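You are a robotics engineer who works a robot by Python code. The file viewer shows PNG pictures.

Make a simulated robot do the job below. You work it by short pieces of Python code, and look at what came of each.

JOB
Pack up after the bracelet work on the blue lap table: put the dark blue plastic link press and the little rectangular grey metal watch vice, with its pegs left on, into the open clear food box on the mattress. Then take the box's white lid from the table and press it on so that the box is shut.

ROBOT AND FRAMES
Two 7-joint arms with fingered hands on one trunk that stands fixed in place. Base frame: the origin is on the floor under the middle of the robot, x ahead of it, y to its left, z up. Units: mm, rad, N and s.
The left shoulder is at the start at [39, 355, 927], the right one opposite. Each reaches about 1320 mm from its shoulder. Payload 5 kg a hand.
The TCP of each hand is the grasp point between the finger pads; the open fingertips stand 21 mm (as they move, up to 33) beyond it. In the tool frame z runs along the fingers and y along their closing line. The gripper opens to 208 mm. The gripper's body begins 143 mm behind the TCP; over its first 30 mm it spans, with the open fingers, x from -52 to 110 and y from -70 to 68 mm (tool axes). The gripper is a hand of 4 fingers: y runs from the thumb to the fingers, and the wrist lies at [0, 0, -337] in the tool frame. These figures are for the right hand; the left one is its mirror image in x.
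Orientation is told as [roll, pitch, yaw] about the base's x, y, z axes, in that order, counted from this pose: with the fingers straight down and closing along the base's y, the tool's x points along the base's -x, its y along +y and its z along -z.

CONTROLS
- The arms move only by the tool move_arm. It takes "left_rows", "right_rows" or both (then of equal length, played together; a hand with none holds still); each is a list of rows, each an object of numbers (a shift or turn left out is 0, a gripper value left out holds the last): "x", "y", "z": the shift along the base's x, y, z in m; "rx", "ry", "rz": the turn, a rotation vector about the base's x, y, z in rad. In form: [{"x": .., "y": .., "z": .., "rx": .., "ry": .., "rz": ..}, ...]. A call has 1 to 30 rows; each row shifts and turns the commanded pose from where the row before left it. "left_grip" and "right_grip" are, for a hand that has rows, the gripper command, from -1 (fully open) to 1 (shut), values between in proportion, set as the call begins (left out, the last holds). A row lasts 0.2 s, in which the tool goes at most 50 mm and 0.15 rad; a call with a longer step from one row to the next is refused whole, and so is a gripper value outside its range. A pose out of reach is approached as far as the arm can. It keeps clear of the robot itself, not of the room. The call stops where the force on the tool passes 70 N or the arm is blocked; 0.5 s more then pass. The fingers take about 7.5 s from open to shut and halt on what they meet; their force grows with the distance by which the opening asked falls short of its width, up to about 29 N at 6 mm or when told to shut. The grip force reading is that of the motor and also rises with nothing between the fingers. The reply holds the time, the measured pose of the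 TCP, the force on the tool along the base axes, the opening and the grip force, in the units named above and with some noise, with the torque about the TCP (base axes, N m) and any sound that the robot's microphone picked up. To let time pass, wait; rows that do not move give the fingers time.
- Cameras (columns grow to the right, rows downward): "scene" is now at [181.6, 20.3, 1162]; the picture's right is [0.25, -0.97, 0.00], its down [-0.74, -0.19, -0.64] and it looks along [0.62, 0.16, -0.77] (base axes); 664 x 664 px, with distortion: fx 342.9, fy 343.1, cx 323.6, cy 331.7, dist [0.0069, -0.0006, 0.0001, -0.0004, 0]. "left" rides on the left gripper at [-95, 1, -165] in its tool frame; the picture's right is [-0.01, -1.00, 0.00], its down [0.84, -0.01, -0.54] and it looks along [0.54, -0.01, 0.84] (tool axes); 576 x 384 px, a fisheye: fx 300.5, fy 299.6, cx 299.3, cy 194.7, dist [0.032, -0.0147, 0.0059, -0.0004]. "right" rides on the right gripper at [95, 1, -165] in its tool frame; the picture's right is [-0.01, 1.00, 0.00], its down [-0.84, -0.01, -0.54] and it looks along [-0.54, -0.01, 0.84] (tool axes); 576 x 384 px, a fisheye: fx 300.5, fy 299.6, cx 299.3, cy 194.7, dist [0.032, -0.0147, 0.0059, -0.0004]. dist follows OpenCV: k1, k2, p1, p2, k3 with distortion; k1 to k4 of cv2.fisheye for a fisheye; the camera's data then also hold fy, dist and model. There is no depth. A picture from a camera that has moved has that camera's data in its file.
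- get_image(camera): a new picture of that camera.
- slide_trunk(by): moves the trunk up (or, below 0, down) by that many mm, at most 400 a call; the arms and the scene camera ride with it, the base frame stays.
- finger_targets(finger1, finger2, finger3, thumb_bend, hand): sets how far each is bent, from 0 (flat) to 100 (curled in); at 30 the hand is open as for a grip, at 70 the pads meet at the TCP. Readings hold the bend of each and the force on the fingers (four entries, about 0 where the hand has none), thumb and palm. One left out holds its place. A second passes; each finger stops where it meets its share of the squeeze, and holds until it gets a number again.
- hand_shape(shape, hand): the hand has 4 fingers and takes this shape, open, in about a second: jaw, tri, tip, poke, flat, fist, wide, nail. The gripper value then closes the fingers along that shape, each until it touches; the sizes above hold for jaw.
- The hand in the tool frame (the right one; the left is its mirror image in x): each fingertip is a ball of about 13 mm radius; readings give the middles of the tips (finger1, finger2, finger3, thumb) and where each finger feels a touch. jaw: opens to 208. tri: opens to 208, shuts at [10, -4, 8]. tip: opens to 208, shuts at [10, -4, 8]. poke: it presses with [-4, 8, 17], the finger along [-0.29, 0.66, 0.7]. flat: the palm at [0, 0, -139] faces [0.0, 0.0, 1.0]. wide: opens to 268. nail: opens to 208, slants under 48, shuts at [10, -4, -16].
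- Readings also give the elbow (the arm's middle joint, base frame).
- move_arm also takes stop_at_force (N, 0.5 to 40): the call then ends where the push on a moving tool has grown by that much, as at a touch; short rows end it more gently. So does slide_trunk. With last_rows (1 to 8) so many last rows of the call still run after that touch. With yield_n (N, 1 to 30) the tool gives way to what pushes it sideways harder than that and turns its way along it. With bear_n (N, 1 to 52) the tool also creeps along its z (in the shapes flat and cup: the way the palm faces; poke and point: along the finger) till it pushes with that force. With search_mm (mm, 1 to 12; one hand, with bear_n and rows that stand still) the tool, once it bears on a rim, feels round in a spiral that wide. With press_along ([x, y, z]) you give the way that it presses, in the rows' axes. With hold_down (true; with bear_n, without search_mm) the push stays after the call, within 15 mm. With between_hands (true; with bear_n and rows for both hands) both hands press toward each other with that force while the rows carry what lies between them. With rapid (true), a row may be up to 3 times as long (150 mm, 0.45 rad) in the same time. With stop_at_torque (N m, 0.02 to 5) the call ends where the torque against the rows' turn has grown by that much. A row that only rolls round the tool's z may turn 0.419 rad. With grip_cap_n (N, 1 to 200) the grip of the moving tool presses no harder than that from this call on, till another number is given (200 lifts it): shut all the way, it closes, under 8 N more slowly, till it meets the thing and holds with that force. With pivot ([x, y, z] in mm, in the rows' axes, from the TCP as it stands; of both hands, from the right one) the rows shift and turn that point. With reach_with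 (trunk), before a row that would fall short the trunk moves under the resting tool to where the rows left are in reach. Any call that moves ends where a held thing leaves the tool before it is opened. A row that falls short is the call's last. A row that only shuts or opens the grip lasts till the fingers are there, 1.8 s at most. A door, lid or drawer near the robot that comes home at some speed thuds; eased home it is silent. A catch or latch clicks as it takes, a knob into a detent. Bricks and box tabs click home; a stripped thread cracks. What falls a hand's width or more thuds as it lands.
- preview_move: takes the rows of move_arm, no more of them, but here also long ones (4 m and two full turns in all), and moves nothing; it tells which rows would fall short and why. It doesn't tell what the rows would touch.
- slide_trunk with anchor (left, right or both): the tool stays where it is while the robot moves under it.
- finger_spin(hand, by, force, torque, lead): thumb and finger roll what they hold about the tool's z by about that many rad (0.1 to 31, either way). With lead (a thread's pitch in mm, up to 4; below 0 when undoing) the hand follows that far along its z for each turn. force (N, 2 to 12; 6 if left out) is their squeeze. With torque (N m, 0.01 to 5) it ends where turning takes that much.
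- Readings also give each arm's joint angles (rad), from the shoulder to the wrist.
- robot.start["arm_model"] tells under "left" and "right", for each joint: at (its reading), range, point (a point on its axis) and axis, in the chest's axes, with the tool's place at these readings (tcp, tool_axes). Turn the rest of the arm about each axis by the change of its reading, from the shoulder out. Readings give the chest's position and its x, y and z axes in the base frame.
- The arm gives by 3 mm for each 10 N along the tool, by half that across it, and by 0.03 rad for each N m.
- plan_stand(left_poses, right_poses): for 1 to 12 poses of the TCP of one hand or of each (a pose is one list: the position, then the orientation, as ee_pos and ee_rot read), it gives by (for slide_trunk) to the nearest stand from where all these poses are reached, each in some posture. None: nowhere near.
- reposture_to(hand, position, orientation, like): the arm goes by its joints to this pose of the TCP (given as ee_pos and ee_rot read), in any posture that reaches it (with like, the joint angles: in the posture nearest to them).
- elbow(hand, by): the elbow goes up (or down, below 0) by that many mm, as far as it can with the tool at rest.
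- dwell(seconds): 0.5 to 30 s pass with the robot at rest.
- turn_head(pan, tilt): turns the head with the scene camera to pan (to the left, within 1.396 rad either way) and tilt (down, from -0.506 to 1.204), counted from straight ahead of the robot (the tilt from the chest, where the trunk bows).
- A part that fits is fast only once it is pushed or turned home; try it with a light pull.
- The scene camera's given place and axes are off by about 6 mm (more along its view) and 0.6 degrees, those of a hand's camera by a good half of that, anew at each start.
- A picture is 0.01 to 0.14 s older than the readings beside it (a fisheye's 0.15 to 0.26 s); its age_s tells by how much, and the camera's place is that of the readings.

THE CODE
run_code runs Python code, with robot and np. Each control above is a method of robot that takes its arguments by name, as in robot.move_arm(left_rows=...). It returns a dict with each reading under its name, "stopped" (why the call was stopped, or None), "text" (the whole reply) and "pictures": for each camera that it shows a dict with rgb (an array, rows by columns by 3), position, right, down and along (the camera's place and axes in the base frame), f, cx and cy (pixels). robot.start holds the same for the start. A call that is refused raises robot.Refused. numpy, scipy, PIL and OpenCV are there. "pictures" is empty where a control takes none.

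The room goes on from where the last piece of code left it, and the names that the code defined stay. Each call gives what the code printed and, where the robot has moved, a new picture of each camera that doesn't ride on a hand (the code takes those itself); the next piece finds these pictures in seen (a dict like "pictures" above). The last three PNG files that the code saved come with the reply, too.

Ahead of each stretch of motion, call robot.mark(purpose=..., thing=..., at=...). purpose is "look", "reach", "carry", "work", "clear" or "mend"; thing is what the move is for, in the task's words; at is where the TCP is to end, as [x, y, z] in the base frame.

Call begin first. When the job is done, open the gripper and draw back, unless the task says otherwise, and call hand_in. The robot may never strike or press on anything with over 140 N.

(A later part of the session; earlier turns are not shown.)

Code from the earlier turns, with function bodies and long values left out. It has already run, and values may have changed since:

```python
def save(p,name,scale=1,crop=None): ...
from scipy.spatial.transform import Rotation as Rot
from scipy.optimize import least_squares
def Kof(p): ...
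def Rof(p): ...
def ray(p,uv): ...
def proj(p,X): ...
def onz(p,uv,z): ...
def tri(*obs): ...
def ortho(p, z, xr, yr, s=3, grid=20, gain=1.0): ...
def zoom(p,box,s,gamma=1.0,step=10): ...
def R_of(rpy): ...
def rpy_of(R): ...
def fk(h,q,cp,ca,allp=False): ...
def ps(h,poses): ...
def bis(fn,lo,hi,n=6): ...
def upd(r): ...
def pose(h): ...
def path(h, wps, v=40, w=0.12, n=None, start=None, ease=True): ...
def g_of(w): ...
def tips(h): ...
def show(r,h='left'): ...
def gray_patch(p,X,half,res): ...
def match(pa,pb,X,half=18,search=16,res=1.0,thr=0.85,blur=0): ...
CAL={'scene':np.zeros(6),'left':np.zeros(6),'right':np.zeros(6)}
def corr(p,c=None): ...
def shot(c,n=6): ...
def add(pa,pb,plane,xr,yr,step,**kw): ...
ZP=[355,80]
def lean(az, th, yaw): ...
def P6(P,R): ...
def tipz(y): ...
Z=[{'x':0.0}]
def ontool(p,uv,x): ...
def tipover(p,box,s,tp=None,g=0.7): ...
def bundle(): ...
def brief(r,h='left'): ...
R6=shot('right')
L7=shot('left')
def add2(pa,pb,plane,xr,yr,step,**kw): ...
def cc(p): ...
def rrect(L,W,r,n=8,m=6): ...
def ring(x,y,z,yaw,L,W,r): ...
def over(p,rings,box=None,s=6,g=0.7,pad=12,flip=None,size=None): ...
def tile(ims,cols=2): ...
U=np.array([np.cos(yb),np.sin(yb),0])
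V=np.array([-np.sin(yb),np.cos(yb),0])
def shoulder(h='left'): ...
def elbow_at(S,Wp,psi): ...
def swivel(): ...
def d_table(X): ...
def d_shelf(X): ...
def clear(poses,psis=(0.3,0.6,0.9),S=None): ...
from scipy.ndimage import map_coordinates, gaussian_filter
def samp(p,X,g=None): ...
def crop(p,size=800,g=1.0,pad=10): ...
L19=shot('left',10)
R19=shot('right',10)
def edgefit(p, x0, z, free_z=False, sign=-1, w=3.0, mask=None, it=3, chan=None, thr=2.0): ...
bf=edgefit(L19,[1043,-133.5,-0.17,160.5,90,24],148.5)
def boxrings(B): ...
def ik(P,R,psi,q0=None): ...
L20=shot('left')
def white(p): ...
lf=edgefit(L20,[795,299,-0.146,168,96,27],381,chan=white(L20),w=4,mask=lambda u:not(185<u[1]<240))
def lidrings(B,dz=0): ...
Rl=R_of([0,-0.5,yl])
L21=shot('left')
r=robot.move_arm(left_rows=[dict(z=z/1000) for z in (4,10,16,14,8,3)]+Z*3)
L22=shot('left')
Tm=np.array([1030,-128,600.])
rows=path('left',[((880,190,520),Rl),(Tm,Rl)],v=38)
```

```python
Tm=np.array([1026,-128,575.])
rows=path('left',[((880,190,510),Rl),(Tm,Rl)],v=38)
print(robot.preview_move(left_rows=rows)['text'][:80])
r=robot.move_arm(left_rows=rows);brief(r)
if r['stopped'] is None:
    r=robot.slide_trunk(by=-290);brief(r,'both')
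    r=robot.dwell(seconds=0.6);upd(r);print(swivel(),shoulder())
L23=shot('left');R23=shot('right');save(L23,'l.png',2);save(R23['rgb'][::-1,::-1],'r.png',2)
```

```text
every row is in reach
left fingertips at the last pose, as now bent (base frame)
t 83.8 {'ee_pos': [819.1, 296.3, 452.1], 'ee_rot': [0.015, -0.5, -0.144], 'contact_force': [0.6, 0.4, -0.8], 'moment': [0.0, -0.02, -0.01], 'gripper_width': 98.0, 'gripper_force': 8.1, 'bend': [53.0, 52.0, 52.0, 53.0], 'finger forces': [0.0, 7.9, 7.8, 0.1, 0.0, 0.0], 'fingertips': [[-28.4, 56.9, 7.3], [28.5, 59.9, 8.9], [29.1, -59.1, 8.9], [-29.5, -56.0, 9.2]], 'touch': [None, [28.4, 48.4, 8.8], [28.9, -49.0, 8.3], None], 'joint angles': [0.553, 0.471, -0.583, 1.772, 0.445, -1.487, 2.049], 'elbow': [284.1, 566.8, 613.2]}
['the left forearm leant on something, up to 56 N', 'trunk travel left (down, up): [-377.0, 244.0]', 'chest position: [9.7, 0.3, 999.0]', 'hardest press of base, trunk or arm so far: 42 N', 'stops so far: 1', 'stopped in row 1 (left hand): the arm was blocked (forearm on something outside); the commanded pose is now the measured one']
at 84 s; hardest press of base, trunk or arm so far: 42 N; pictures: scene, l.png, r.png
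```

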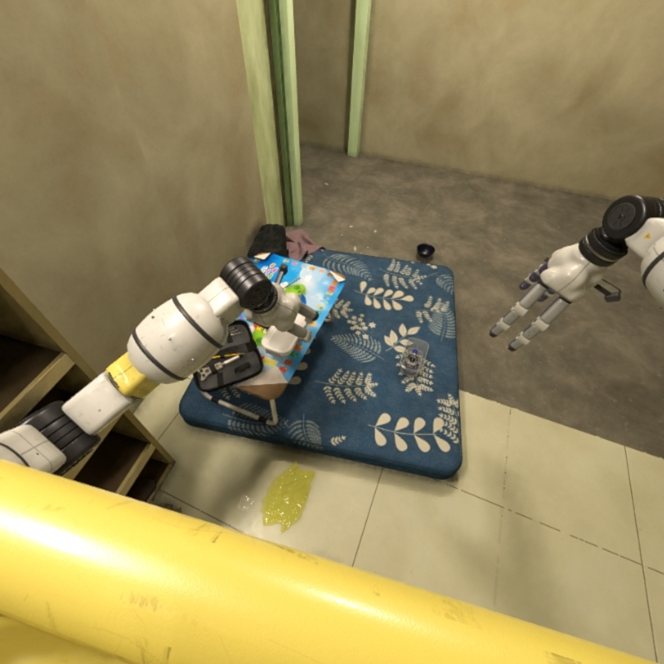

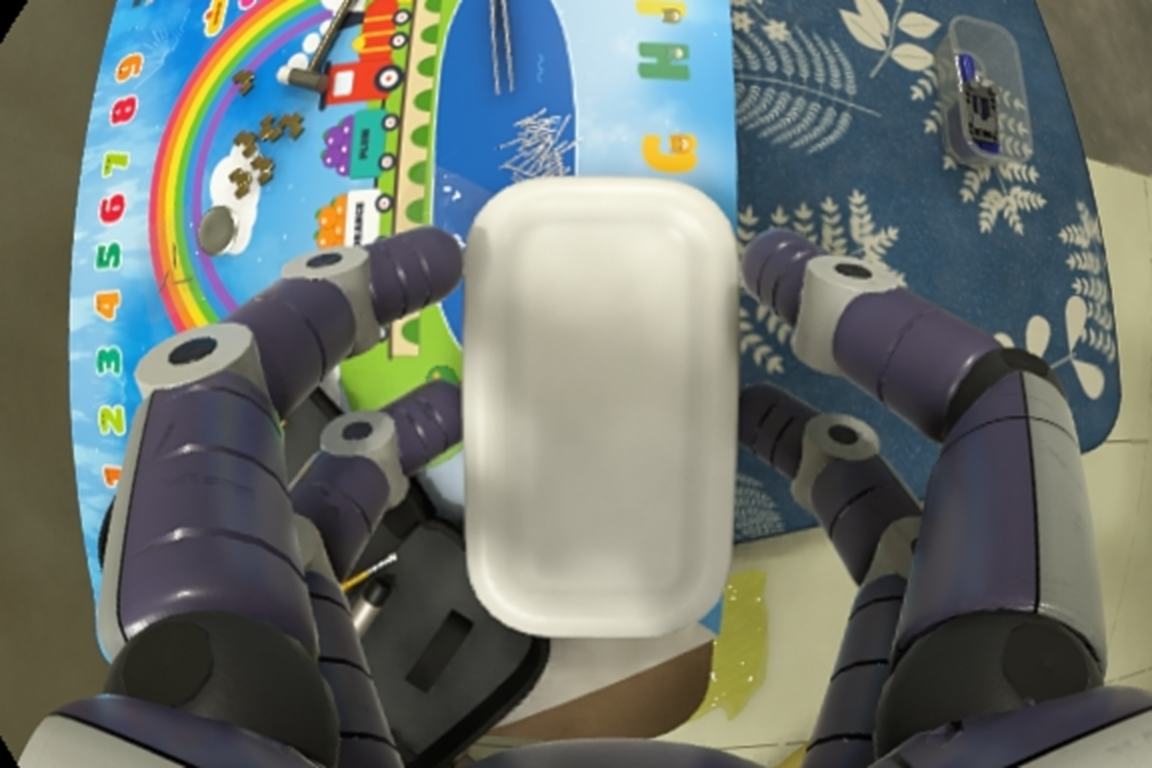

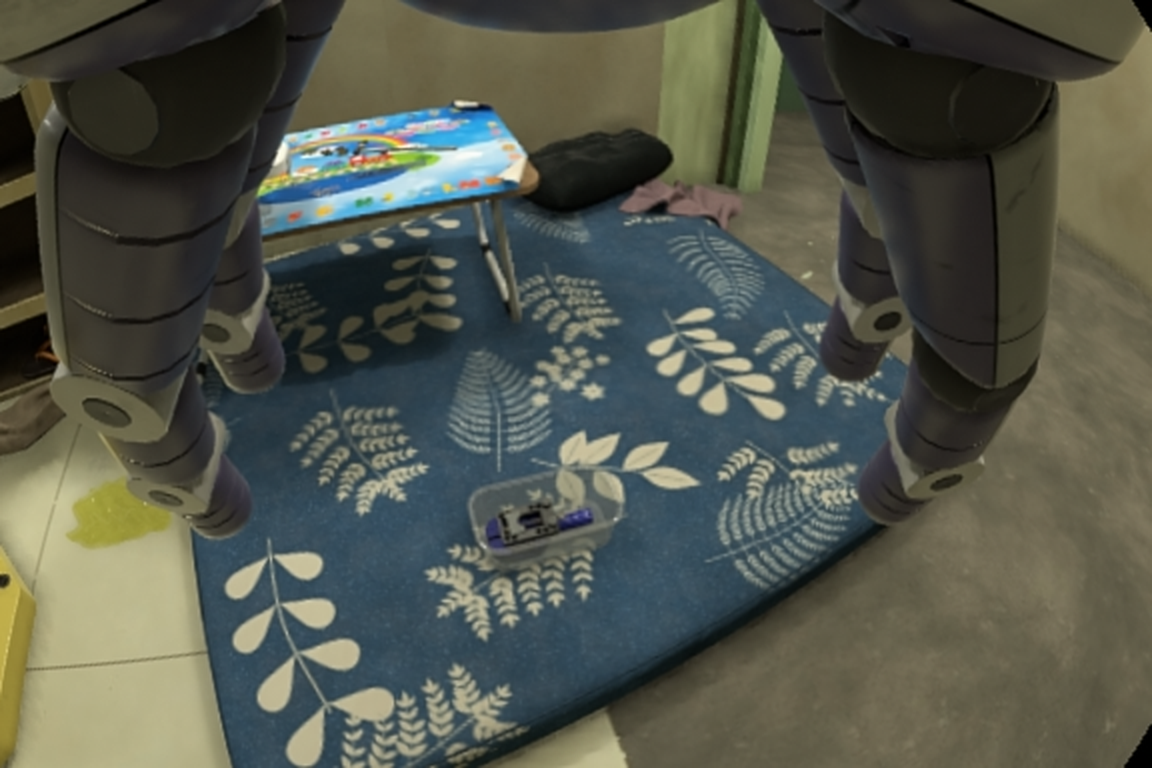

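```python
print(swivel())
rows=path('left',[((850,180,480),Rl)],v=30)
clear(path.poses,psis=(0.6,0.69,0.8))
robot.mark(purpose='mend',thing="box's white lid",at=[850,180,480])
r=robot.move_arm(left_rows=rows);brief(r);print(swivel())
```

```text
(np.float64(0.7000000000000002), np.float64(3.5465060387647265))
[821. 289. 454.] 680 [205.  31. 212.   5. 219. -24.] hand 3.0
[825. 273. 458.] 684 [205.  37. 212.  12. 220. -17.] hand 7.0
[831. 250. 463.] 690 [206.  47. 212.  22. 221.  -6.] hand 12.0
[838. 227. 469.] 697 [206.  58. 213.  33. 223.   5.] hand 31.0
[844. 203. 474.] 705 [207.  69. 214.  45. 224.  18.] hand 53.0
[848. 188. 478.] 710 [207.  77. 214.  54. 225.  27.] hand 56.0
[850. 180. 480.] 713 [207.  82. 214.  58. 225.  31.] hand 58.0
t 85.7 {'ee_pos': [849.2, 178.4, 482.1], 'ee_rot': [0.001, -0.502, -0.142], 'contact_force': [-0.2, -0.6, 1.0], 'moment': [0.04, 0.03, 0.03], 'gripper_width': 98.0, 'gripper_force': 8.2, 'bend': [53.0, 52.0, 52.0, 53.0], 'finger forces': [0.1, 7.8, 7.8, 0.1, 0.1, 0.1], 'fingertips': [[-28.4, 56.9, 7.3], [28.5, 59.9, 8.9], [29.1, -59.1, 8.9], [-29.5, -56.0, 9.2]], 'touch': [None, [29.8, 49.4, 8.6], [29.3, -48.8, 9.5], None], 'joint angles': [0.665, 0.291, -0.656, 1.669, 0.365, -1.553, 2.101], 'elbow': [345.9, 479.9, 615.4]}
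['the left forearm leant on something, up to 14 N', 'trunk travel left (down, up): [-377.0, 244.0]', 'chest position: [9.6, 0.2, 1000.0]', 'hardest press of base, trunk or arm so far: 42 N', 'stops so far: 1']
(np.float64(0.6099999999999999), np.float64(2.2720133541266008))
at 86 s; hardest press of base, trunk or arm so far: 42 N; pictures: scene
```

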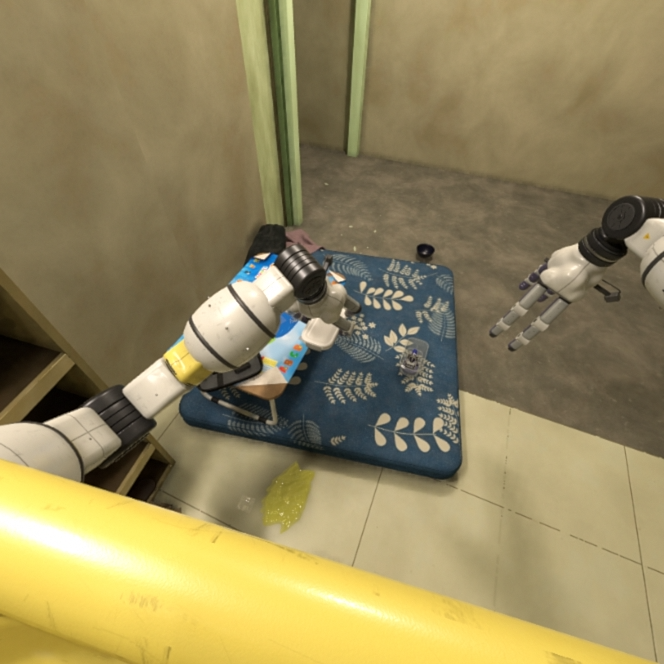

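```python
robot.mark(purpose='carry',thing="box's white lid",at=[1063,-138,168])
r=robot.move_arm(left_rows=path('left',[((935,45,525),Rl)],v=34));brief(r);print(swivel())
if r['stopped'] is None:
    r=robot.move_arm(left_rows=path('left',[(Tm,Rl)],v=38));brief(r);print(swivel())
clear([(Tm-[0,0,290],Rl),(np.array([1063,-138,200.]),Rl),(np.array([1063,-138,168.]),Rl)],S=np.array((100,355,702.)),psis=(swivel()[0],))
```

```text
t 87.5 {'ee_pos': [933.8, 45.7, 524.4], 'ee_rot': [0.001, -0.499, -0.153], 'contact_force': [-0.8, 0.2, 0.9], 'moment': [-0.01, -0.03, -0.01], 'gripper_width': 98.0, 'gripper_force': 8.0, 'bend': [53.0, 52.0, 52.0, 53.0], 'finger forces': [0.0, 7.8, 7.7, 0.0, 0.0, 0.0], 'fingertips': [[-28.4, 56.9, 7.3], [28.5, 59.9, 8.9], [29.1, -59.1, 8.9], [-29.5, -56.0, 9.2]], 'touch': [None, [28.6, 49.0, 9.0], [28.9, -48.3, 9.0], None], 'joint angles': [0.88, 0.052, -0.724, 1.326, 0.323, -1.515, 2.115], 'elbow': [430.3, 357.8, 681.3]}
['trunk travel left (down, up): [-377.0, 244.0]', 'chest position: [9.5, -0.6, 998.9]', 'hardest press of base, trunk or arm so far: 42 N', 'stops so far: 1']
(np.float64(0.5700000000000003), np.float64(2.583341606336672))
t 90.2 {'ee_pos': [1027.4, -128.2, 573.6], 'ee_rot': [-0.006, -0.502, -0.143], 'contact_force': [0.0, 0.3, -0.2], 'moment': [-0.01, -0.02, -0.01], 'gripper_width': 98.0, 'gripper_force': 8.0, 'bend': [53.0, 52.0, 52.0, 53.0], 'finger forces': [0.1, 7.8, 7.7, 0.0, 0.0, 0.0], 'fingertips': [[-28.4, 56.9, 7.3], [28.5, 59.9, 8.9], [29.1, -59.1, 8.9], [-29.5, -56.0, 9.2]], 'touch': [None, [29.0, 49.3, 9.0], [29.1, -48.9, 8.5], None], 'joint angles': [1.286, -0.288, -0.962, 0.539, 0.543, -1.204, 2.175], 'elbow': [488.7, 178.2, 866.3]}
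['trunk travel left (down, up): [-377.0, 244.0]', 'chest position: [9.6, -0.7, 999.4]', 'hardest press of base, trunk or arm so far: 42 N', 'stops so far: 1']
(np.float64(0.7800000000000002), np.float64(5.402300173237457))
[1026. -128.  285.] 901 [ 47. 235.] hand 227.0
[1063. -138.  200.] 953 [ 72. 235.] hand 232.0
[1063. -138.  168.] 960 [ 73. 235.] hand 232.0
at 90 s; hardest press of base, trunk or arm so far: 42 N; pictures: scene
```

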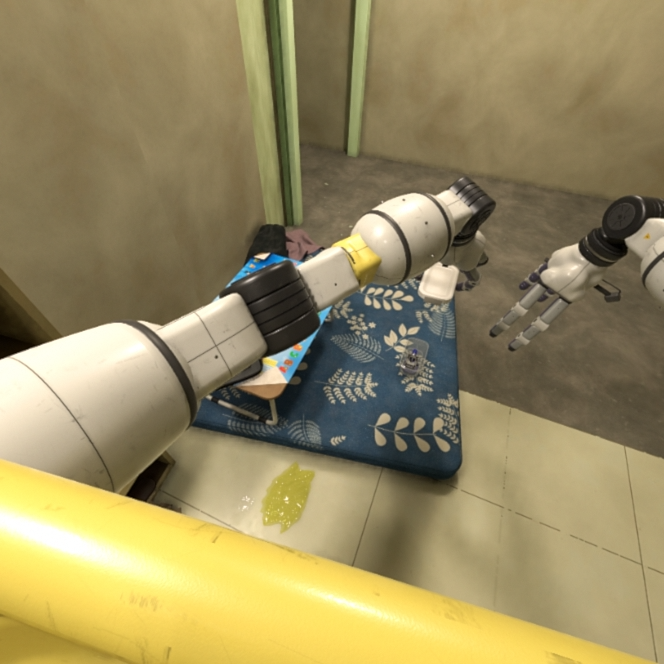

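```python
r=robot.slide_trunk(by=-288);brief(r,'both')
r=robot.dwell(seconds=0.6);upd(r);print(swivel(),shoulder())
L23=shot('left');R23=shot('right',10);save(L23,'l.png',2);save(R23['rgb'][::-1,::-1],'r.png',2)
```

```text
t 94.5 {'ee_pos': [1027.3, -128.0, 287.2], 'ee_rot': [-0.009, -0.504, -0.145], 'contact_force': [0.2, 0.3, -0.6], 'moment': [-0.04, -0.01, 0.0], 'gripper_width': 98.0, 'gripper_force': 8.1, 'bend': [53.0, 52.0, 52.0, 53.0], 'finger forces': [0.1, 7.8, 7.8, 0.0, 0.1, 0.0], 'fingertips': [[-28.4, 56.9, 7.3], [28.5, 59.9, 8.9], [29.1, -59.1, 8.9], [-29.5, -56.0, 9.2]], 'touch': [None, [28.9, 48.7, 9.6], [28.6, -48.8, 9.1], None], 'joint angles': [1.438, -0.161, -0.965, 0.977, 0.459, -1.417, 2.309], 'elbow': [554.6, 243.3, 504.6]}
t 94.5 {'ee_pos': [949.6, -358.1, 252.3], 'ee_rot': [-0.001, -0.252, 1.151], 'contact_force': [-0.4, 0.0, -1.5], 'moment': [-0.08, -0.01, -0.01], 'gripper_width': 207.8, 'gripper_force': 0.0, 'bend': [30.0, 30.0, 30.0, 30.0], 'finger forces': [0.1, 0.0, 0.1, 0.1, 0.0, 0.1], 'fingertips': [[29.9, 116.0, 9.5], [-28.6, 116.7, 9.3], [-29.6, -115.8, 8.7], [28.7, -116.6, 7.6]], 'joint angles': [1.482, 0.665, -1.105, 1.292, -1.792, 1.456, 0.953], 'elbow': [493.2, -642.2, 550.5]}
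['trunk travel left (down, up): [-89.0, 532.0]', 'chest position: [82.9, -0.6, 712.2]', 'hardest press of base, trunk or arm so far: 42 N', 'stops so far: 1']
(np.float64(0.7800000000000002), np.float64(5.283172022341336)) [101.72  354.7   705.714]
at 95 s; hardest press of base, trunk or arm so far: 42 N; pictures: scene, l.png, r.png
```

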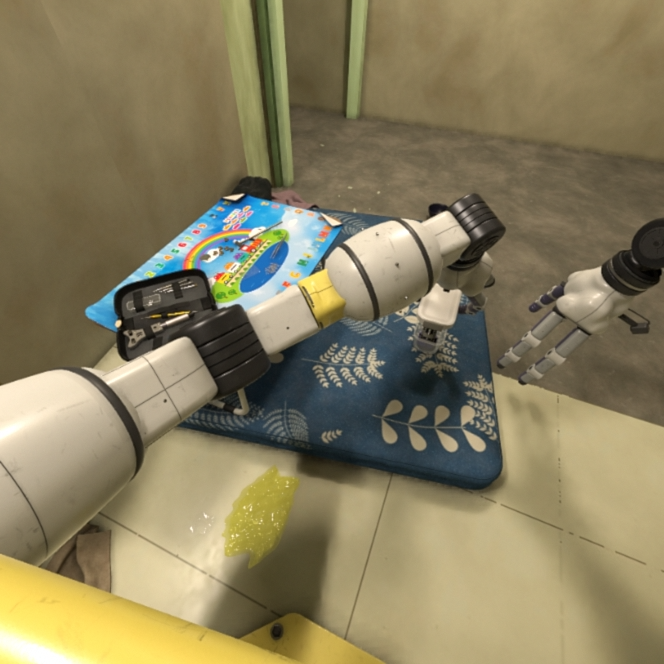

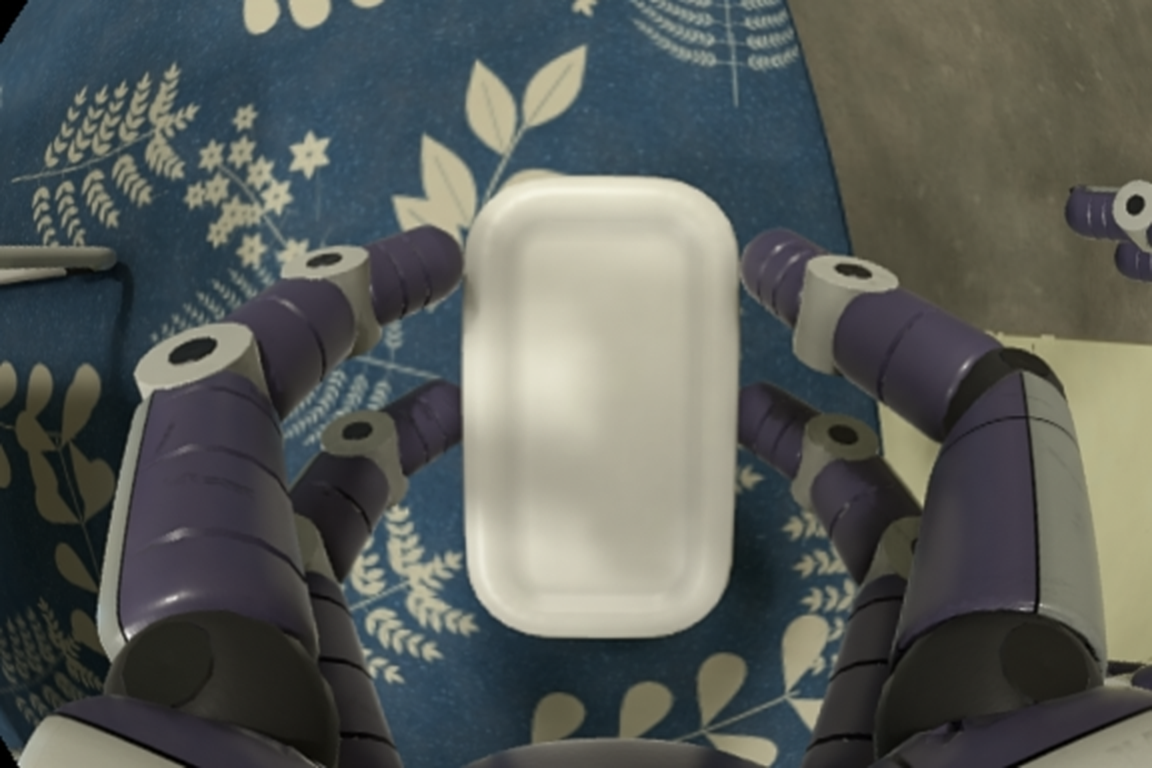

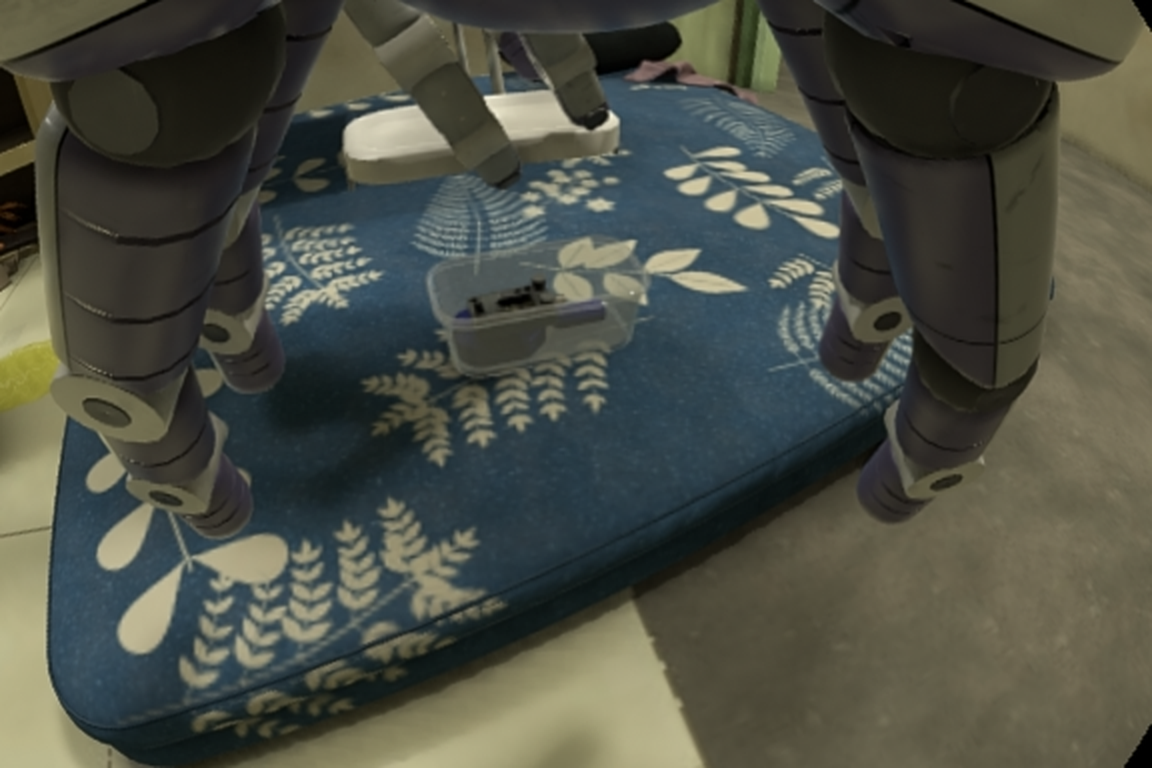

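```python
print([add2(a,b,1,(800,1400),(-350,200),25,res=1.2) for a,b in [(L23,L19),(L23,R6),(R23,L19),(R23,R19),(L23,L7)]])
bundle()
bf=edgefit(L19,bf,148.5);BX=list(bf[:3])
LID=(170.5,98.3,30.2)
def lidpts(x,dz=0,dims=LID):
    p,n=rrect(*dims);R=Rot.from_euler('xyz',x[3:]).as_matrix()
    return np.c_[p,np.full(len(p),dz)]@R.T+x[:3],np.c_[n,0*n[:,0]]@R.T
def lidfit(p,x0,prior=(0.01,0.01)):
    c=cc(p);g=gaussian_filter(p['rgb'][:,:,0].astype(float),0.6);x=np.array(x0,float);w=4
    for k in range(3):
        X,N=lidpts(x);t=np.arange(-w,w+.01,0.1);idx=[];uu=[];nn=[]
        for i,(Xi,Ni) in enumerate(zip(X,N)):
            v=-np.gradient(samp(c,Xi+t[:,None]*Ni,g),0.1);j=v.argmax()
            if v[j]>8 and 0<j<len(t)-1:
                idx.append(i);u=proj(c,Xi+t[j]*Ni);uu.append(u);d=proj(c,Xi+(t[j]+1)*Ni)-u;nn.append(d/np.linalg.norm(d))
        uu=np.array(uu);nn=np.array(nn)
        f=lambda x:np.r_[((proj(c,lidpts(x)[0][idx])-uu)*nn).sum(1),0.2*x[3]/prior[0],0.2*x[4]/prior[1]]
        x=least_squares(f,x,loss='soft_l1',f_scale=0.3).x;w=2
    print('lid',x.round(4),len(idx),np.median(abs(f(x))).round(2));return x
def lidov(x):
    R=Rot.from_euler('xyz',x[3:]).as_matrix()
    tab=np.array([[a,b,-24.8] for a in(-85.2,85.2) for b in np.linspace(-24,24,7)])@R.T+x[:3]
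    return [lidpts(x)[0],lidpts(x,-16)[0],tab]
m=tips('left')[1:3].mean(0);print(m)
lx=lidfit(L23,[m[0],m[1],m[2]+6.5,0,0,-0.146])
save(tile([over(R23,lidov(lx),size=1100,pad=10)[::-1,::-1],over(R23,boxrings(BX),size=1100,pad=10)[::-1,::-1]],1),'a.png')
```

```text
[47, 86, 51, 163, 35]
scene [ 3.2535 -1.3763 -3.2884  0.0047  0.0057 -0.0036] [0.8429 0.7091 0.7377 0.0007 0.0009 0.0008]
left [ 1.8072  1.2157 -2.7244 -0.0008 -0.0043  0.0048] [0.2217 0.2036 0.3769 0.0005 0.0004 0.0006]
right [ 0.1193  1.0281 -3.3533 -0.0056  0.0003  0.0061] [0.4757 0.4561 0.51   0.0005 0.0007 0.0006]
planes [359.59590071  89.31622172] [0.40538162 0.46008737]
[0.31, 0.15, 0.18, 0.07, 0.05, 0.08, 0.17, 0.27, 0.07, 0.06, 0.06, 0.05, 0.07, 0.05, 0.06, 0.04, 0.06, 0.06, 0.05, 0.11, 0.1, 0.13, 0.05, 0.09, 0.04, 0.06, 0.09, 0.17, 0.15, 0.07, 0.13, 0.08, 0.06, 0.12, 0.08, 0.04, 0.07, 0.2, 0.06, 0.04]
[1041.706 -134.43    -0.151  161.871   89.377   25.113] 48 med 0.14
[1006.6  -124.7   265.65]
lid [1008.1312 -125.9245  270.3714   -0.0082    0.0185   -0.1481] 62 0.23
at 95 s; hardest press of base, trunk or arm so far: 42 N; pictures: a.png
```

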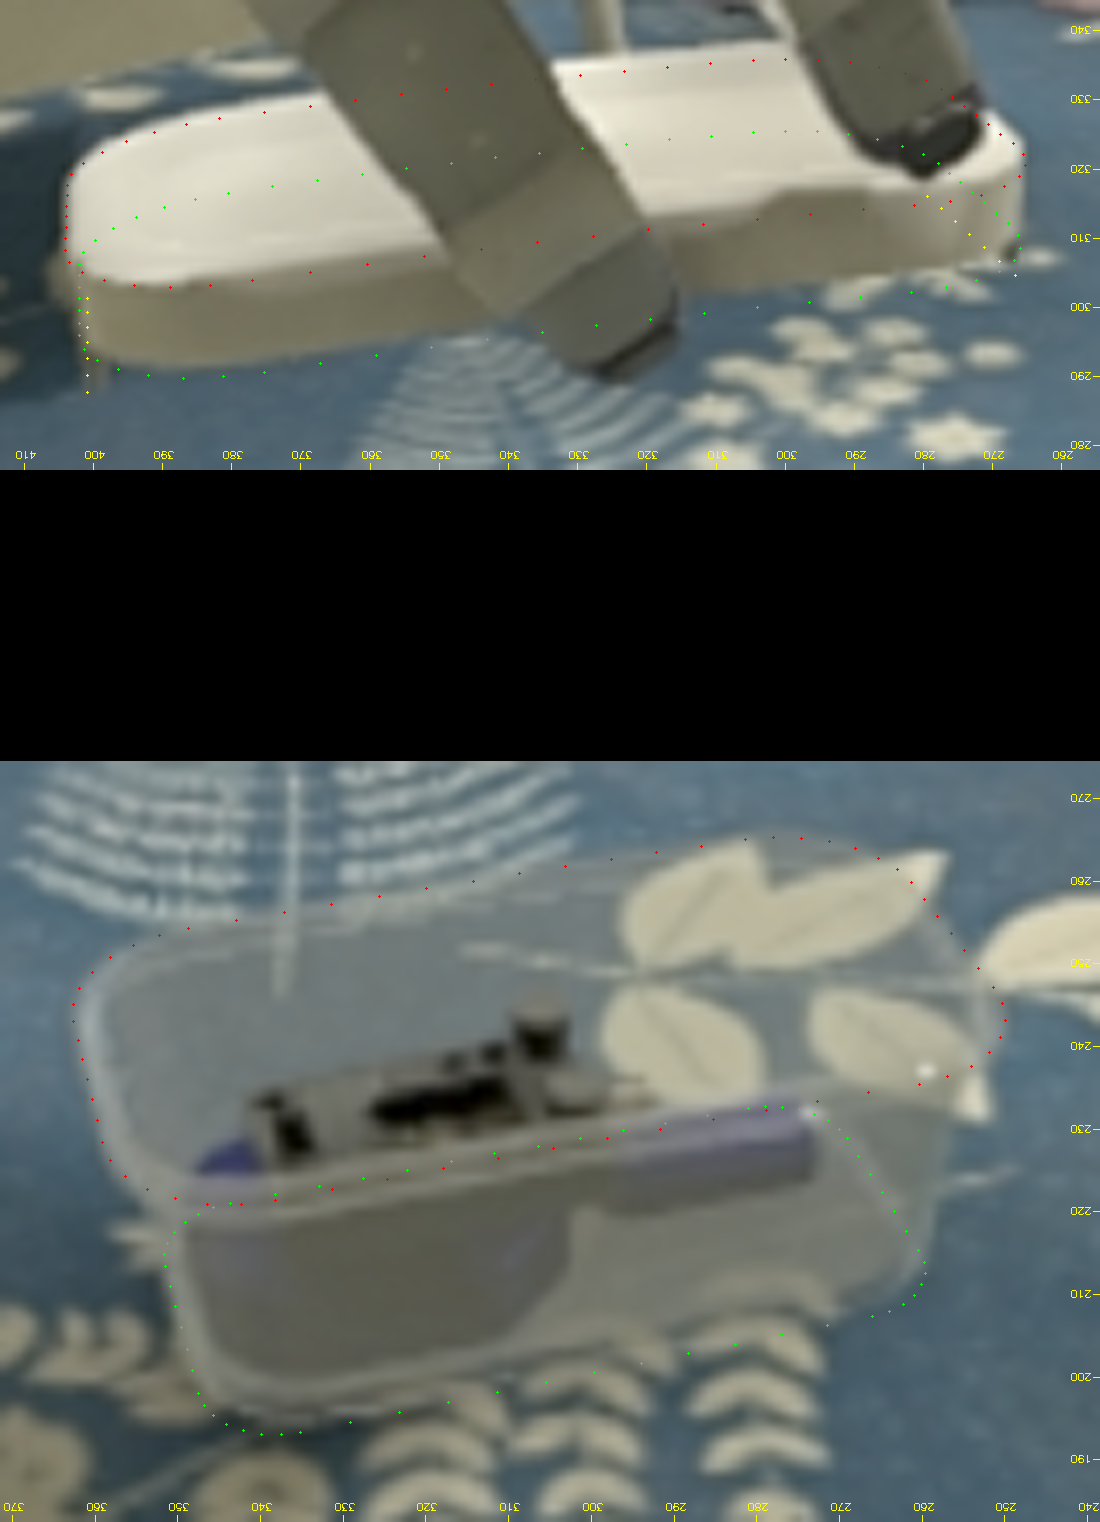

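```python
def lidxy(p,z,x0): return edgefit(p,list(x0)+list(LID),z,w=4,thr=8)
P,R=pose('left');zt=m[2]+6.5
le=lidxy(L23,zt,[lx[0],lx[1],lx[5]]);print(rpy_of(R))
lid_t=R.T@(np.array([le[0],le[1],zt])-P);print(lid_t)
yax=R[:,1];dyaw=le[2]-np.arctan2(-yax[0],yax[1]);print(dyaw)
Rf=R_of([0.0,-0.502,BX[2]-dyaw]);Th=np.array([BX[0],BX[1],177.5])-Rf@lid_t;print(Th)
rows=path('left',[(Th+[-3,1,30],Rf),(Th,Rf)],v=18)
print(robot.preview_move(left_rows=rows+[dict(z=-0.03)])['text'][:200])
r=robot.move_arm(left_rows=rows+Z*4);brief(r)
def localize(p,refs,plane=1,res=1.2):
    # camera pose from the mattress print, against views already placed
    XX=[];uu=[];p.pop('dv',None)
    for ref in refs:
        ca,cb=cc(ref),cc(p)
        for x in np.arange(800,1400,20):
            for y in np.arange(-350,200,20):
                X=[x,y,ZP[plane]]
                if abs(x-BX[0])<130 and abs(y-BX[1])<85: continue
                ub=match(ca,cb,X,search=6,res=res,half=14)
                if ub is not None: XX.append(X);uu.append(ub)
    XX=np.array(XX);uu=np.array(uu)
    f=lambda d:np.r_[(proj(corr(p,CAL[p['cam']]+d),XX)-uu).ravel()/0.3,d/np.array([1,1,1,.002,.002,.002])]
    s=least_squares(f,np.zeros(6),loss='cauchy',f_scale=2,x_scale=[1,1,1,.002,.002,.002]);p['dv']=s.x;print('loc',len(XX),s.x.round(4),np.median(abs(s.fun))*.3)
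def lidcheck():
    global Lc,Rc,le
    Lc=shot('left');Rc=shot('right',10);localize(Lc,[L19]);localize(Rc,[R23])
    m=tips('left')[1:3].mean(0);print('pinch',m)
    le=lidxy(Lc,m[2]+6.5,[m[0],m[1],BX[2]]);d=np.r_[le[:2]-BX[:2],0];print('off u,v,yaw',round(d@U,2),round(d@V,2),round(le[2]-BX[2],4))
    x=np.array([le[0],le[1],m[2]+6.5,0,0,le[2]])
    box=(235,185,385,300)
    save(tile([over(Rc,lidov(x)+boxrings(BX)[:1],box=box,s=7)[::-1,::-1],zoom(Rc,box,7,0.7)[::-1,::-1]],1),'a.png')
lidcheck()
```

```text
[1007.627 -125.908   -0.148  169.668   97.163   29.671] 62 med 0.09
[-0.01  -0.506 -0.143]
[24.59753395 -0.68044091  3.81178059]
-0.000271636367209116
[1061.31309665 -136.71820681  192.67732564]
every row is in reach
left fingertips at the last pose, as now bent (base frame): [[1100.0, -85.0, 168.0], [1050.0, -75.0, 140.0], [1032.0, -192.0, 139.0], [1083.0, -197.0, 167.0]]
t 97.6 {'ee_pos': [1062.2, -136.8, 192.0], 'ee_rot': [0.002, -0.505, -0.148], 'contact_force': [-0.6, 0.3, -0.1], 'mean force': [-0.23, -0.15, -0.2], 'moment': [-0.02, 0.01, 0.0], 'gripper_width': 98.0, 'gripper_force': 7.8, 'bend': [53.0, 52.0, 52.0, 53.0], 'finger forces': [0.0, 7.8, 7.7, 0.1, 0.0, 0.0], 'fingertips': [[-28.4, 56.9, 7.3], [28.5, 59.9, 8.9], [29.1, -59.1, 8.9], [-29.5, -56.0, 9.2]], 'touch': [None, [29.1, 49.3, 9.7], [28.6, -48.9, 8.6], None], 'joint angles': [1.431, -0.267, -0.956, 0.648, 0.419, -1.185, 2.234], 'elbow': [541.6, 191.1, 504.5]}
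['trunk travel left (down, up): [-89.0, 532.0]', 'chest position: [82.8, -0.6, 712.2]', 'hardest press of base, trunk or arm so far: 42 N', 'stops so far: 1']
loc 74 [-0.1359 -0.6616  1.2759 -0.0003  0.0002  0.002 ] 0.039488015553445166
loc 209 [-0.0919 -0.5064 -0.4677 -0.0004  0.0009  0.0014] 0.05549399867967253
pinch [1041.6  -133.3   170.25]
[1042.046 -133.803   -0.15   170.236   97.433   29.924] 60 med 0.1
off u,v,yaw 0.24 0.67 0.001
at 98 s; hardest press of base, trunk or arm so far: 42 N; pictures: scene, a.png
```

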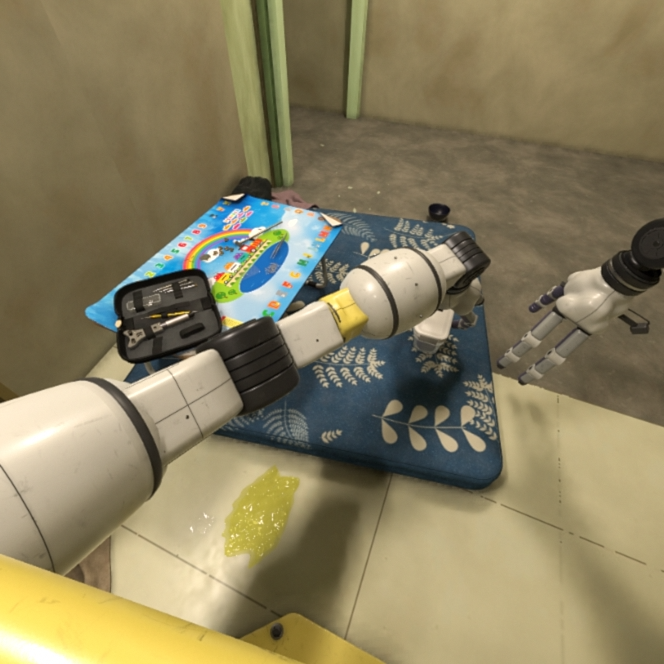

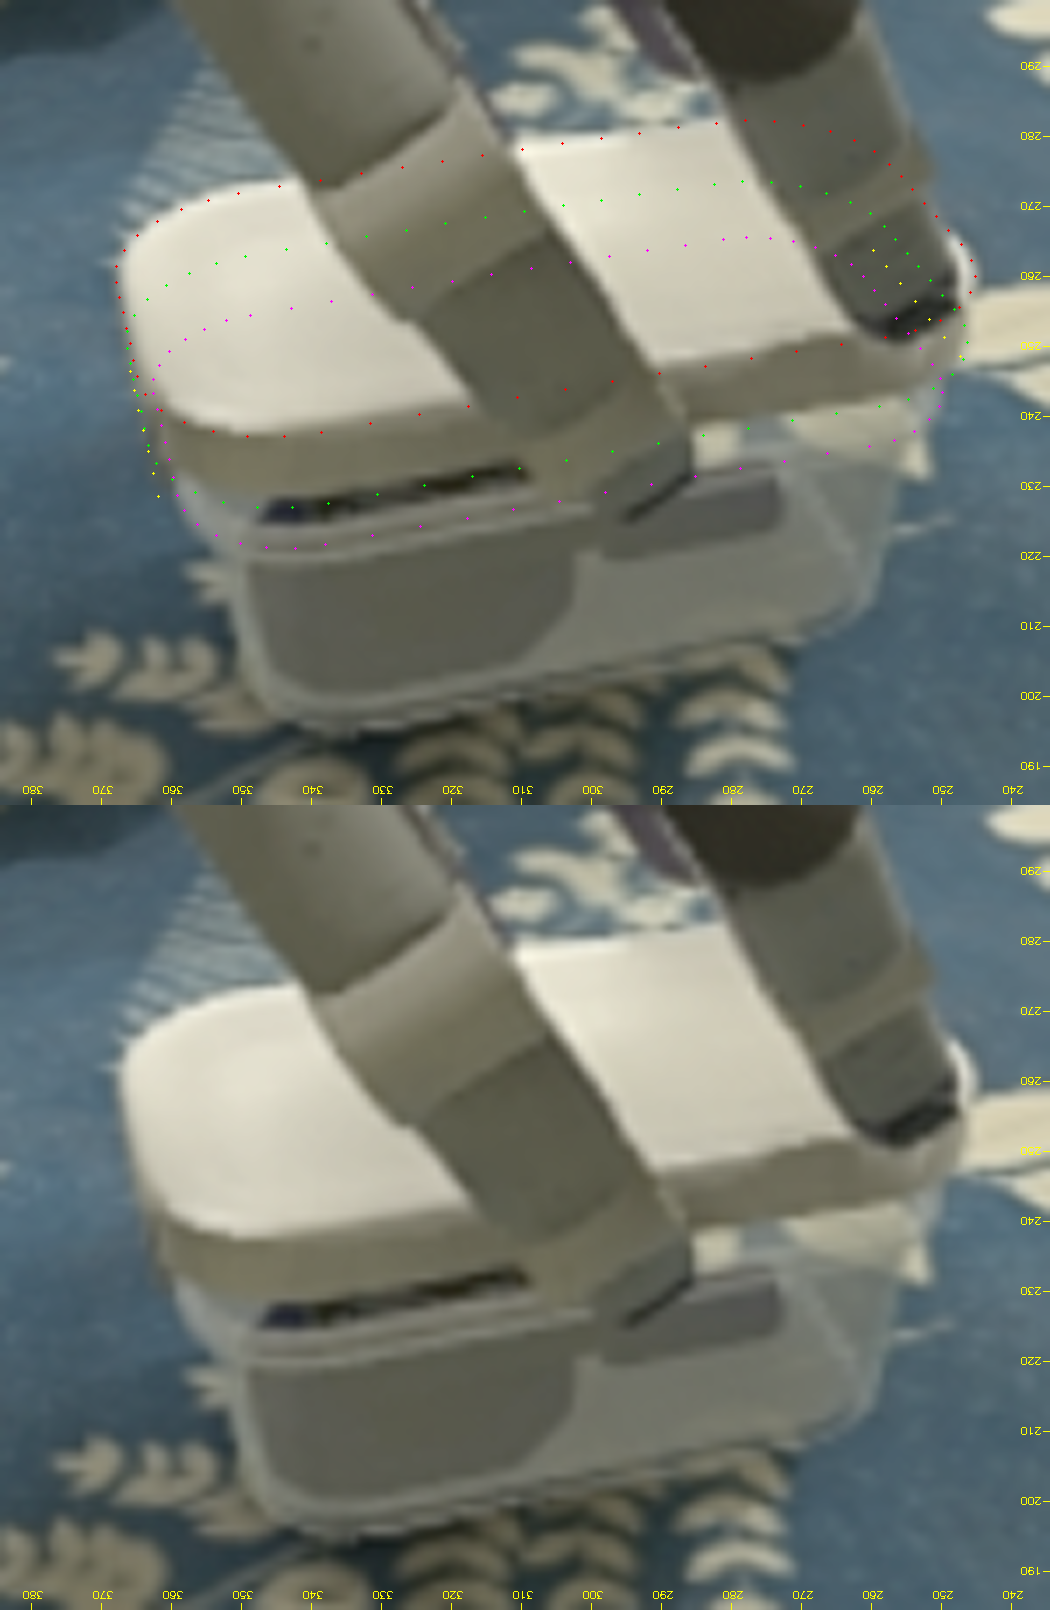

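```python
robot.mark(purpose='carry',thing="box's white lid",at=[1062,-137,168])
rows=[dict(y=-0.0004,z=-0.002)]+[dict(z=-0.002)]*7+[dict(z=-0.0015)]*10
r=robot.move_arm(left_rows=rows,stop_at_force=5);brief(r)
r=robot.dwell(seconds=0.5);brief(r)
lidcheck()
```

```text
t 100.5 {'ee_pos': [1061.9, -138.7, 174.9], 'ee_rot': [0.006, -0.501, -0.152], 'contact_force': [0.4, -0.3, 0.8], 'moment': [0.02, 0.02, -0.01], 'gripper_width': 98.0, 'gripper_force': 8.0, 'bend': [53.0, 52.0, 52.0, 53.0], 'finger forces': [0.0, 7.9, 8.1, 0.1, 0.0, 0.1], 'fingertips': [[-28.4, 56.9, 7.3], [28.5, 59.9, 8.9], [29.1, -59.1, 8.9], [-29.5, -56.0, 9.2]], 'touch': [None, [29.0, 49.4, 8.9], [28.5, -48.5, 9.2], None], 'joint angles': [1.45, -0.269, -1.04, 0.599, 0.49, -1.136, 2.255], 'elbow': [543.5, 188.2, 510.1]}
['trunk travel left (down, up): [-90.0, 531.0]', 'chest position: [82.4, 0.9, 711.9]', 'hardest press of base, trunk or arm so far: 42 N', 'stops so far: 1', "stopped in row 12 (left hand): the force on the tool changed by as much as was asked; the commanded pose now lies on the row's line, as far along as the tool got"]
t 101.0 {'ee_pos': [1061.9, -138.6, 174.9], 'ee_rot': [0.006, -0.501, -0.152], 'contact_force': [0.3, -0.5, 2.4], 'mean force': [-0.4, -0.21, 1.78], 'moment': [0.07, 0.02, -0.03], 'gripper_width': 98.0, 'gripper_force': 8.0, 'bend': [53.0, 52.0, 52.0, 53.0], 'finger forces': [0.0, 7.9, 8.0, 0.0, 0.0, 0.0], 'fingertips': [[-28.4, 56.9, 7.3], [28.5, 59.9, 8.9], [29.1, -59.1, 8.9], [-29.5, -56.0, 9.2]], 'touch': [None, [28.0, 48.2, 8.7], [29.0, -48.7, 8.8], None], 'joint angles': [1.449, -0.269, -1.04, 0.6, 0.49, -1.136, 2.255], 'elbow': [544.1, 191.5, 514.9]}
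['trunk travel left (down, up): [-90.0, 531.0]', 'chest position: [82.4, 0.9, 711.9]', 'hardest press of base, trunk or arm so far: 42 N', 'stops so far: 1']
loc 79 [-0.0634 -1.5304  0.6912 -0.0009  0.0005 -0.0008] 0.05078271696612547
loc 207 [-0.0789 -0.4387 -0.5263 -0.0007  0.0008  0.0011] 0.03501815579923573
pinch [1041.2  -135.    153.25]
[1040.196 -134.77    -0.164  171.423   98.596   30.53 ] 56 med 0.2
off u,v,yaw -1.44 -0.58 -0.0128
at 101 s; hardest press of base, trunk or arm so far: 42 N; pictures: scene, a.png
```

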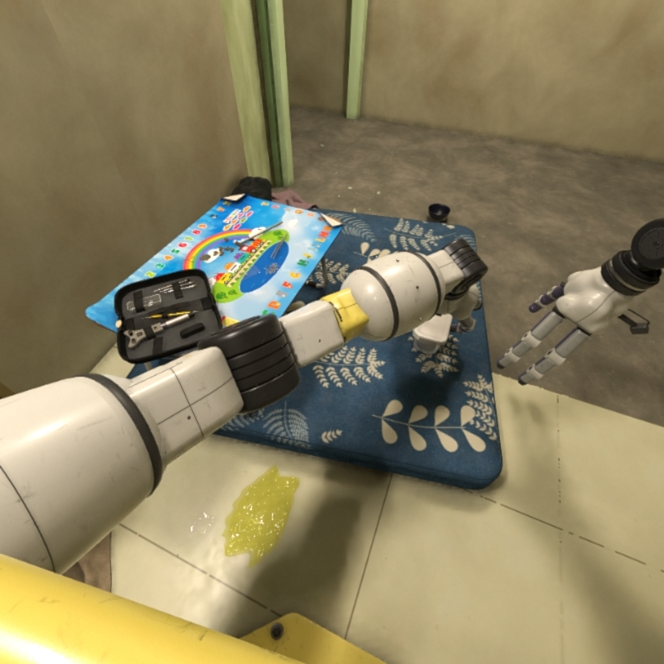

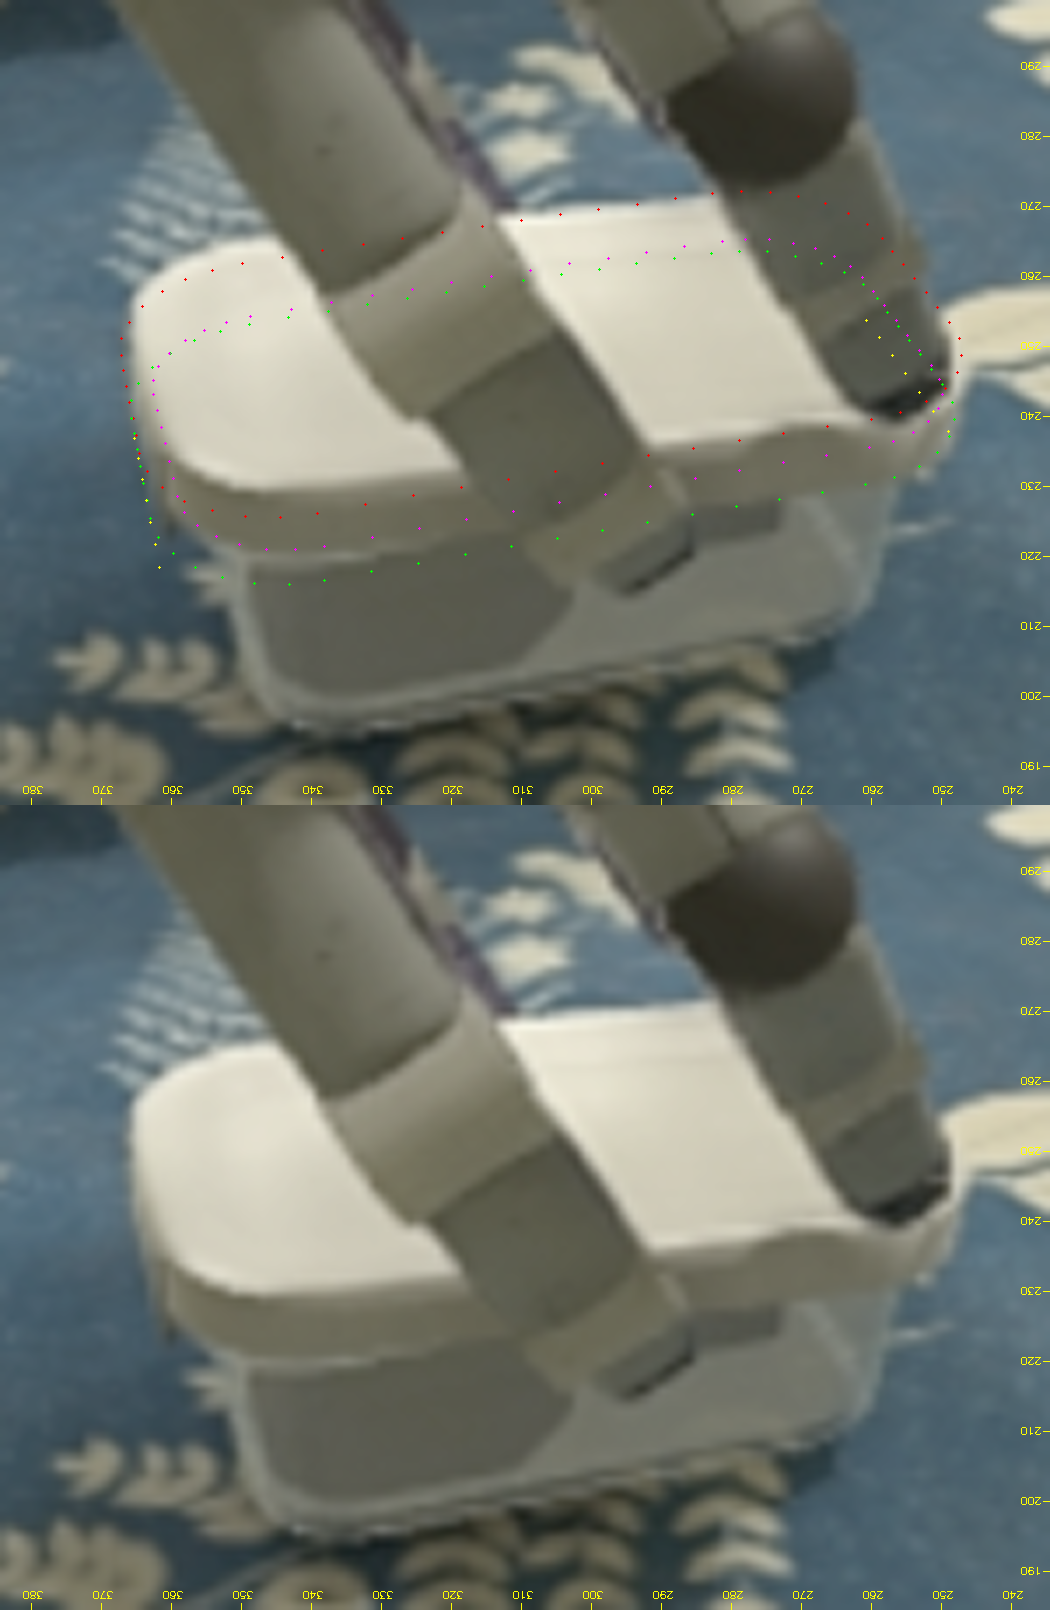

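```python
def edges(p,X,N,sign,w=4,thr=5,keep=None):
    c=cc(p);g=gaussian_filter(p['rgb'][:,:,0].astype(float),0.5);out=[]
    t=np.arange(-w,w+.01,0.1)
    for i in range(len(X)):
        if keep is not None and not keep[i]: continue
        u=proj(c,X[i]);tg=proj(c,X[(i+1)%len(X)])-proj(c,X[i-1]);n=np.array([-tg[1],tg[0]]);n/=np.linalg.norm(n)
        if n@(proj(c,X[i]+N[i])-u)<0: n=-n
        q=u+t[:,None]*n;v=sign*np.gradient(map_coordinates(g,[q[:,1],q[:,0]],order=3),0.1);j=v.argmax()
        if v[j]>thr and 0<j<len(t)-1: out.append((i,q[j],n))
    return [o[0] for o in out],np.array([o[1] for o in out]),np.array([o[2] for o in out])
LID2=(169.8,97.3,29.7)
def lidfit2(L,Rr,x0):
    x=np.array(x0,float);cl,cr=cc(L),cc(Rr);p,_=rrect(*LID2)
    for w in (5,3,2):
        X,N=lidpts(x,0,LID2)
        e1=edges(L,X,N,-1,w,8);e2=edges(Rr,X,N,-1,w,14,abs(p[:,1])>35)
        def f(x):
            X=lidpts(x,0,LID2)[0]
            return np.r_[((proj(cl,X[e1[0]])-e1[1])*e1[2]).sum(1),((proj(cr,X[e2[0]])-e2[1])*e2[2]).sum(1)*1.5]
        x=least_squares(f,x,loss='cauchy',f_scale=0.5,x_scale=[1,1,1,.01,.01,.01]).x
    d=x[:3]-[BX[0],BX[1],0];Rm=Rot.from_euler('xyz',x[3:]).as_matrix()
    print('u %.2f v %.2f z %.2f roll %.4f pitch %.4f dyaw %.4f'%(d@U,d@V,x[2],x[3],x[4],x[5]-BX[2]),len(e1[0]),len(e2[0]),np.median(abs(f(x))).round(2),'corner z (nearL,nearR,farL,farR)',[round(float((Rm@[a,b,0])[2]+x[2]),1) for a,b in[(-76,40),(-76,-40),(76,40),(76,-40)]])
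    return x
yb=BX[2];U=np.array([np.cos(yb),np.sin(yb),0]);V=np.array([-np.sin(yb),np.cos(yb),0])
x0=lidfit2(L23,R23,[1007.6,-125.9,272,0,0,-0.148])
x1=lidfit2(Lc,Rc,[1041,-134.7,162,0,0.025,-0.16])
save(over(Lc,lidov(x1)+boxrings(BX)[:1],size=900,g=1),'b.png')
save(over(Rc,lidov(x1)+boxrings(BX),box=(235,185,385,300),s=8)[::-1,::-1],'a.png')
```

```text
u -34.81 v 3.31 z 272.54 roll 0.0026 pitch 0.0026 dyaw 0.0034 61 30 0.28 corner z (nearL,nearR,farL,farR) [272.8, 272.6, 272.4, 272.2]
u 1.48 v -0.40 z 160.66 roll 0.0103 pitch 0.0759 dyaw -0.0002 60 27 0.26 corner z (nearL,nearR,farL,farR) [166.8, 166.0, 155.3, 154.5]
at 101 s; hardest press of base, trunk or arm so far: 42 N; pictures: b.png, a.png
```

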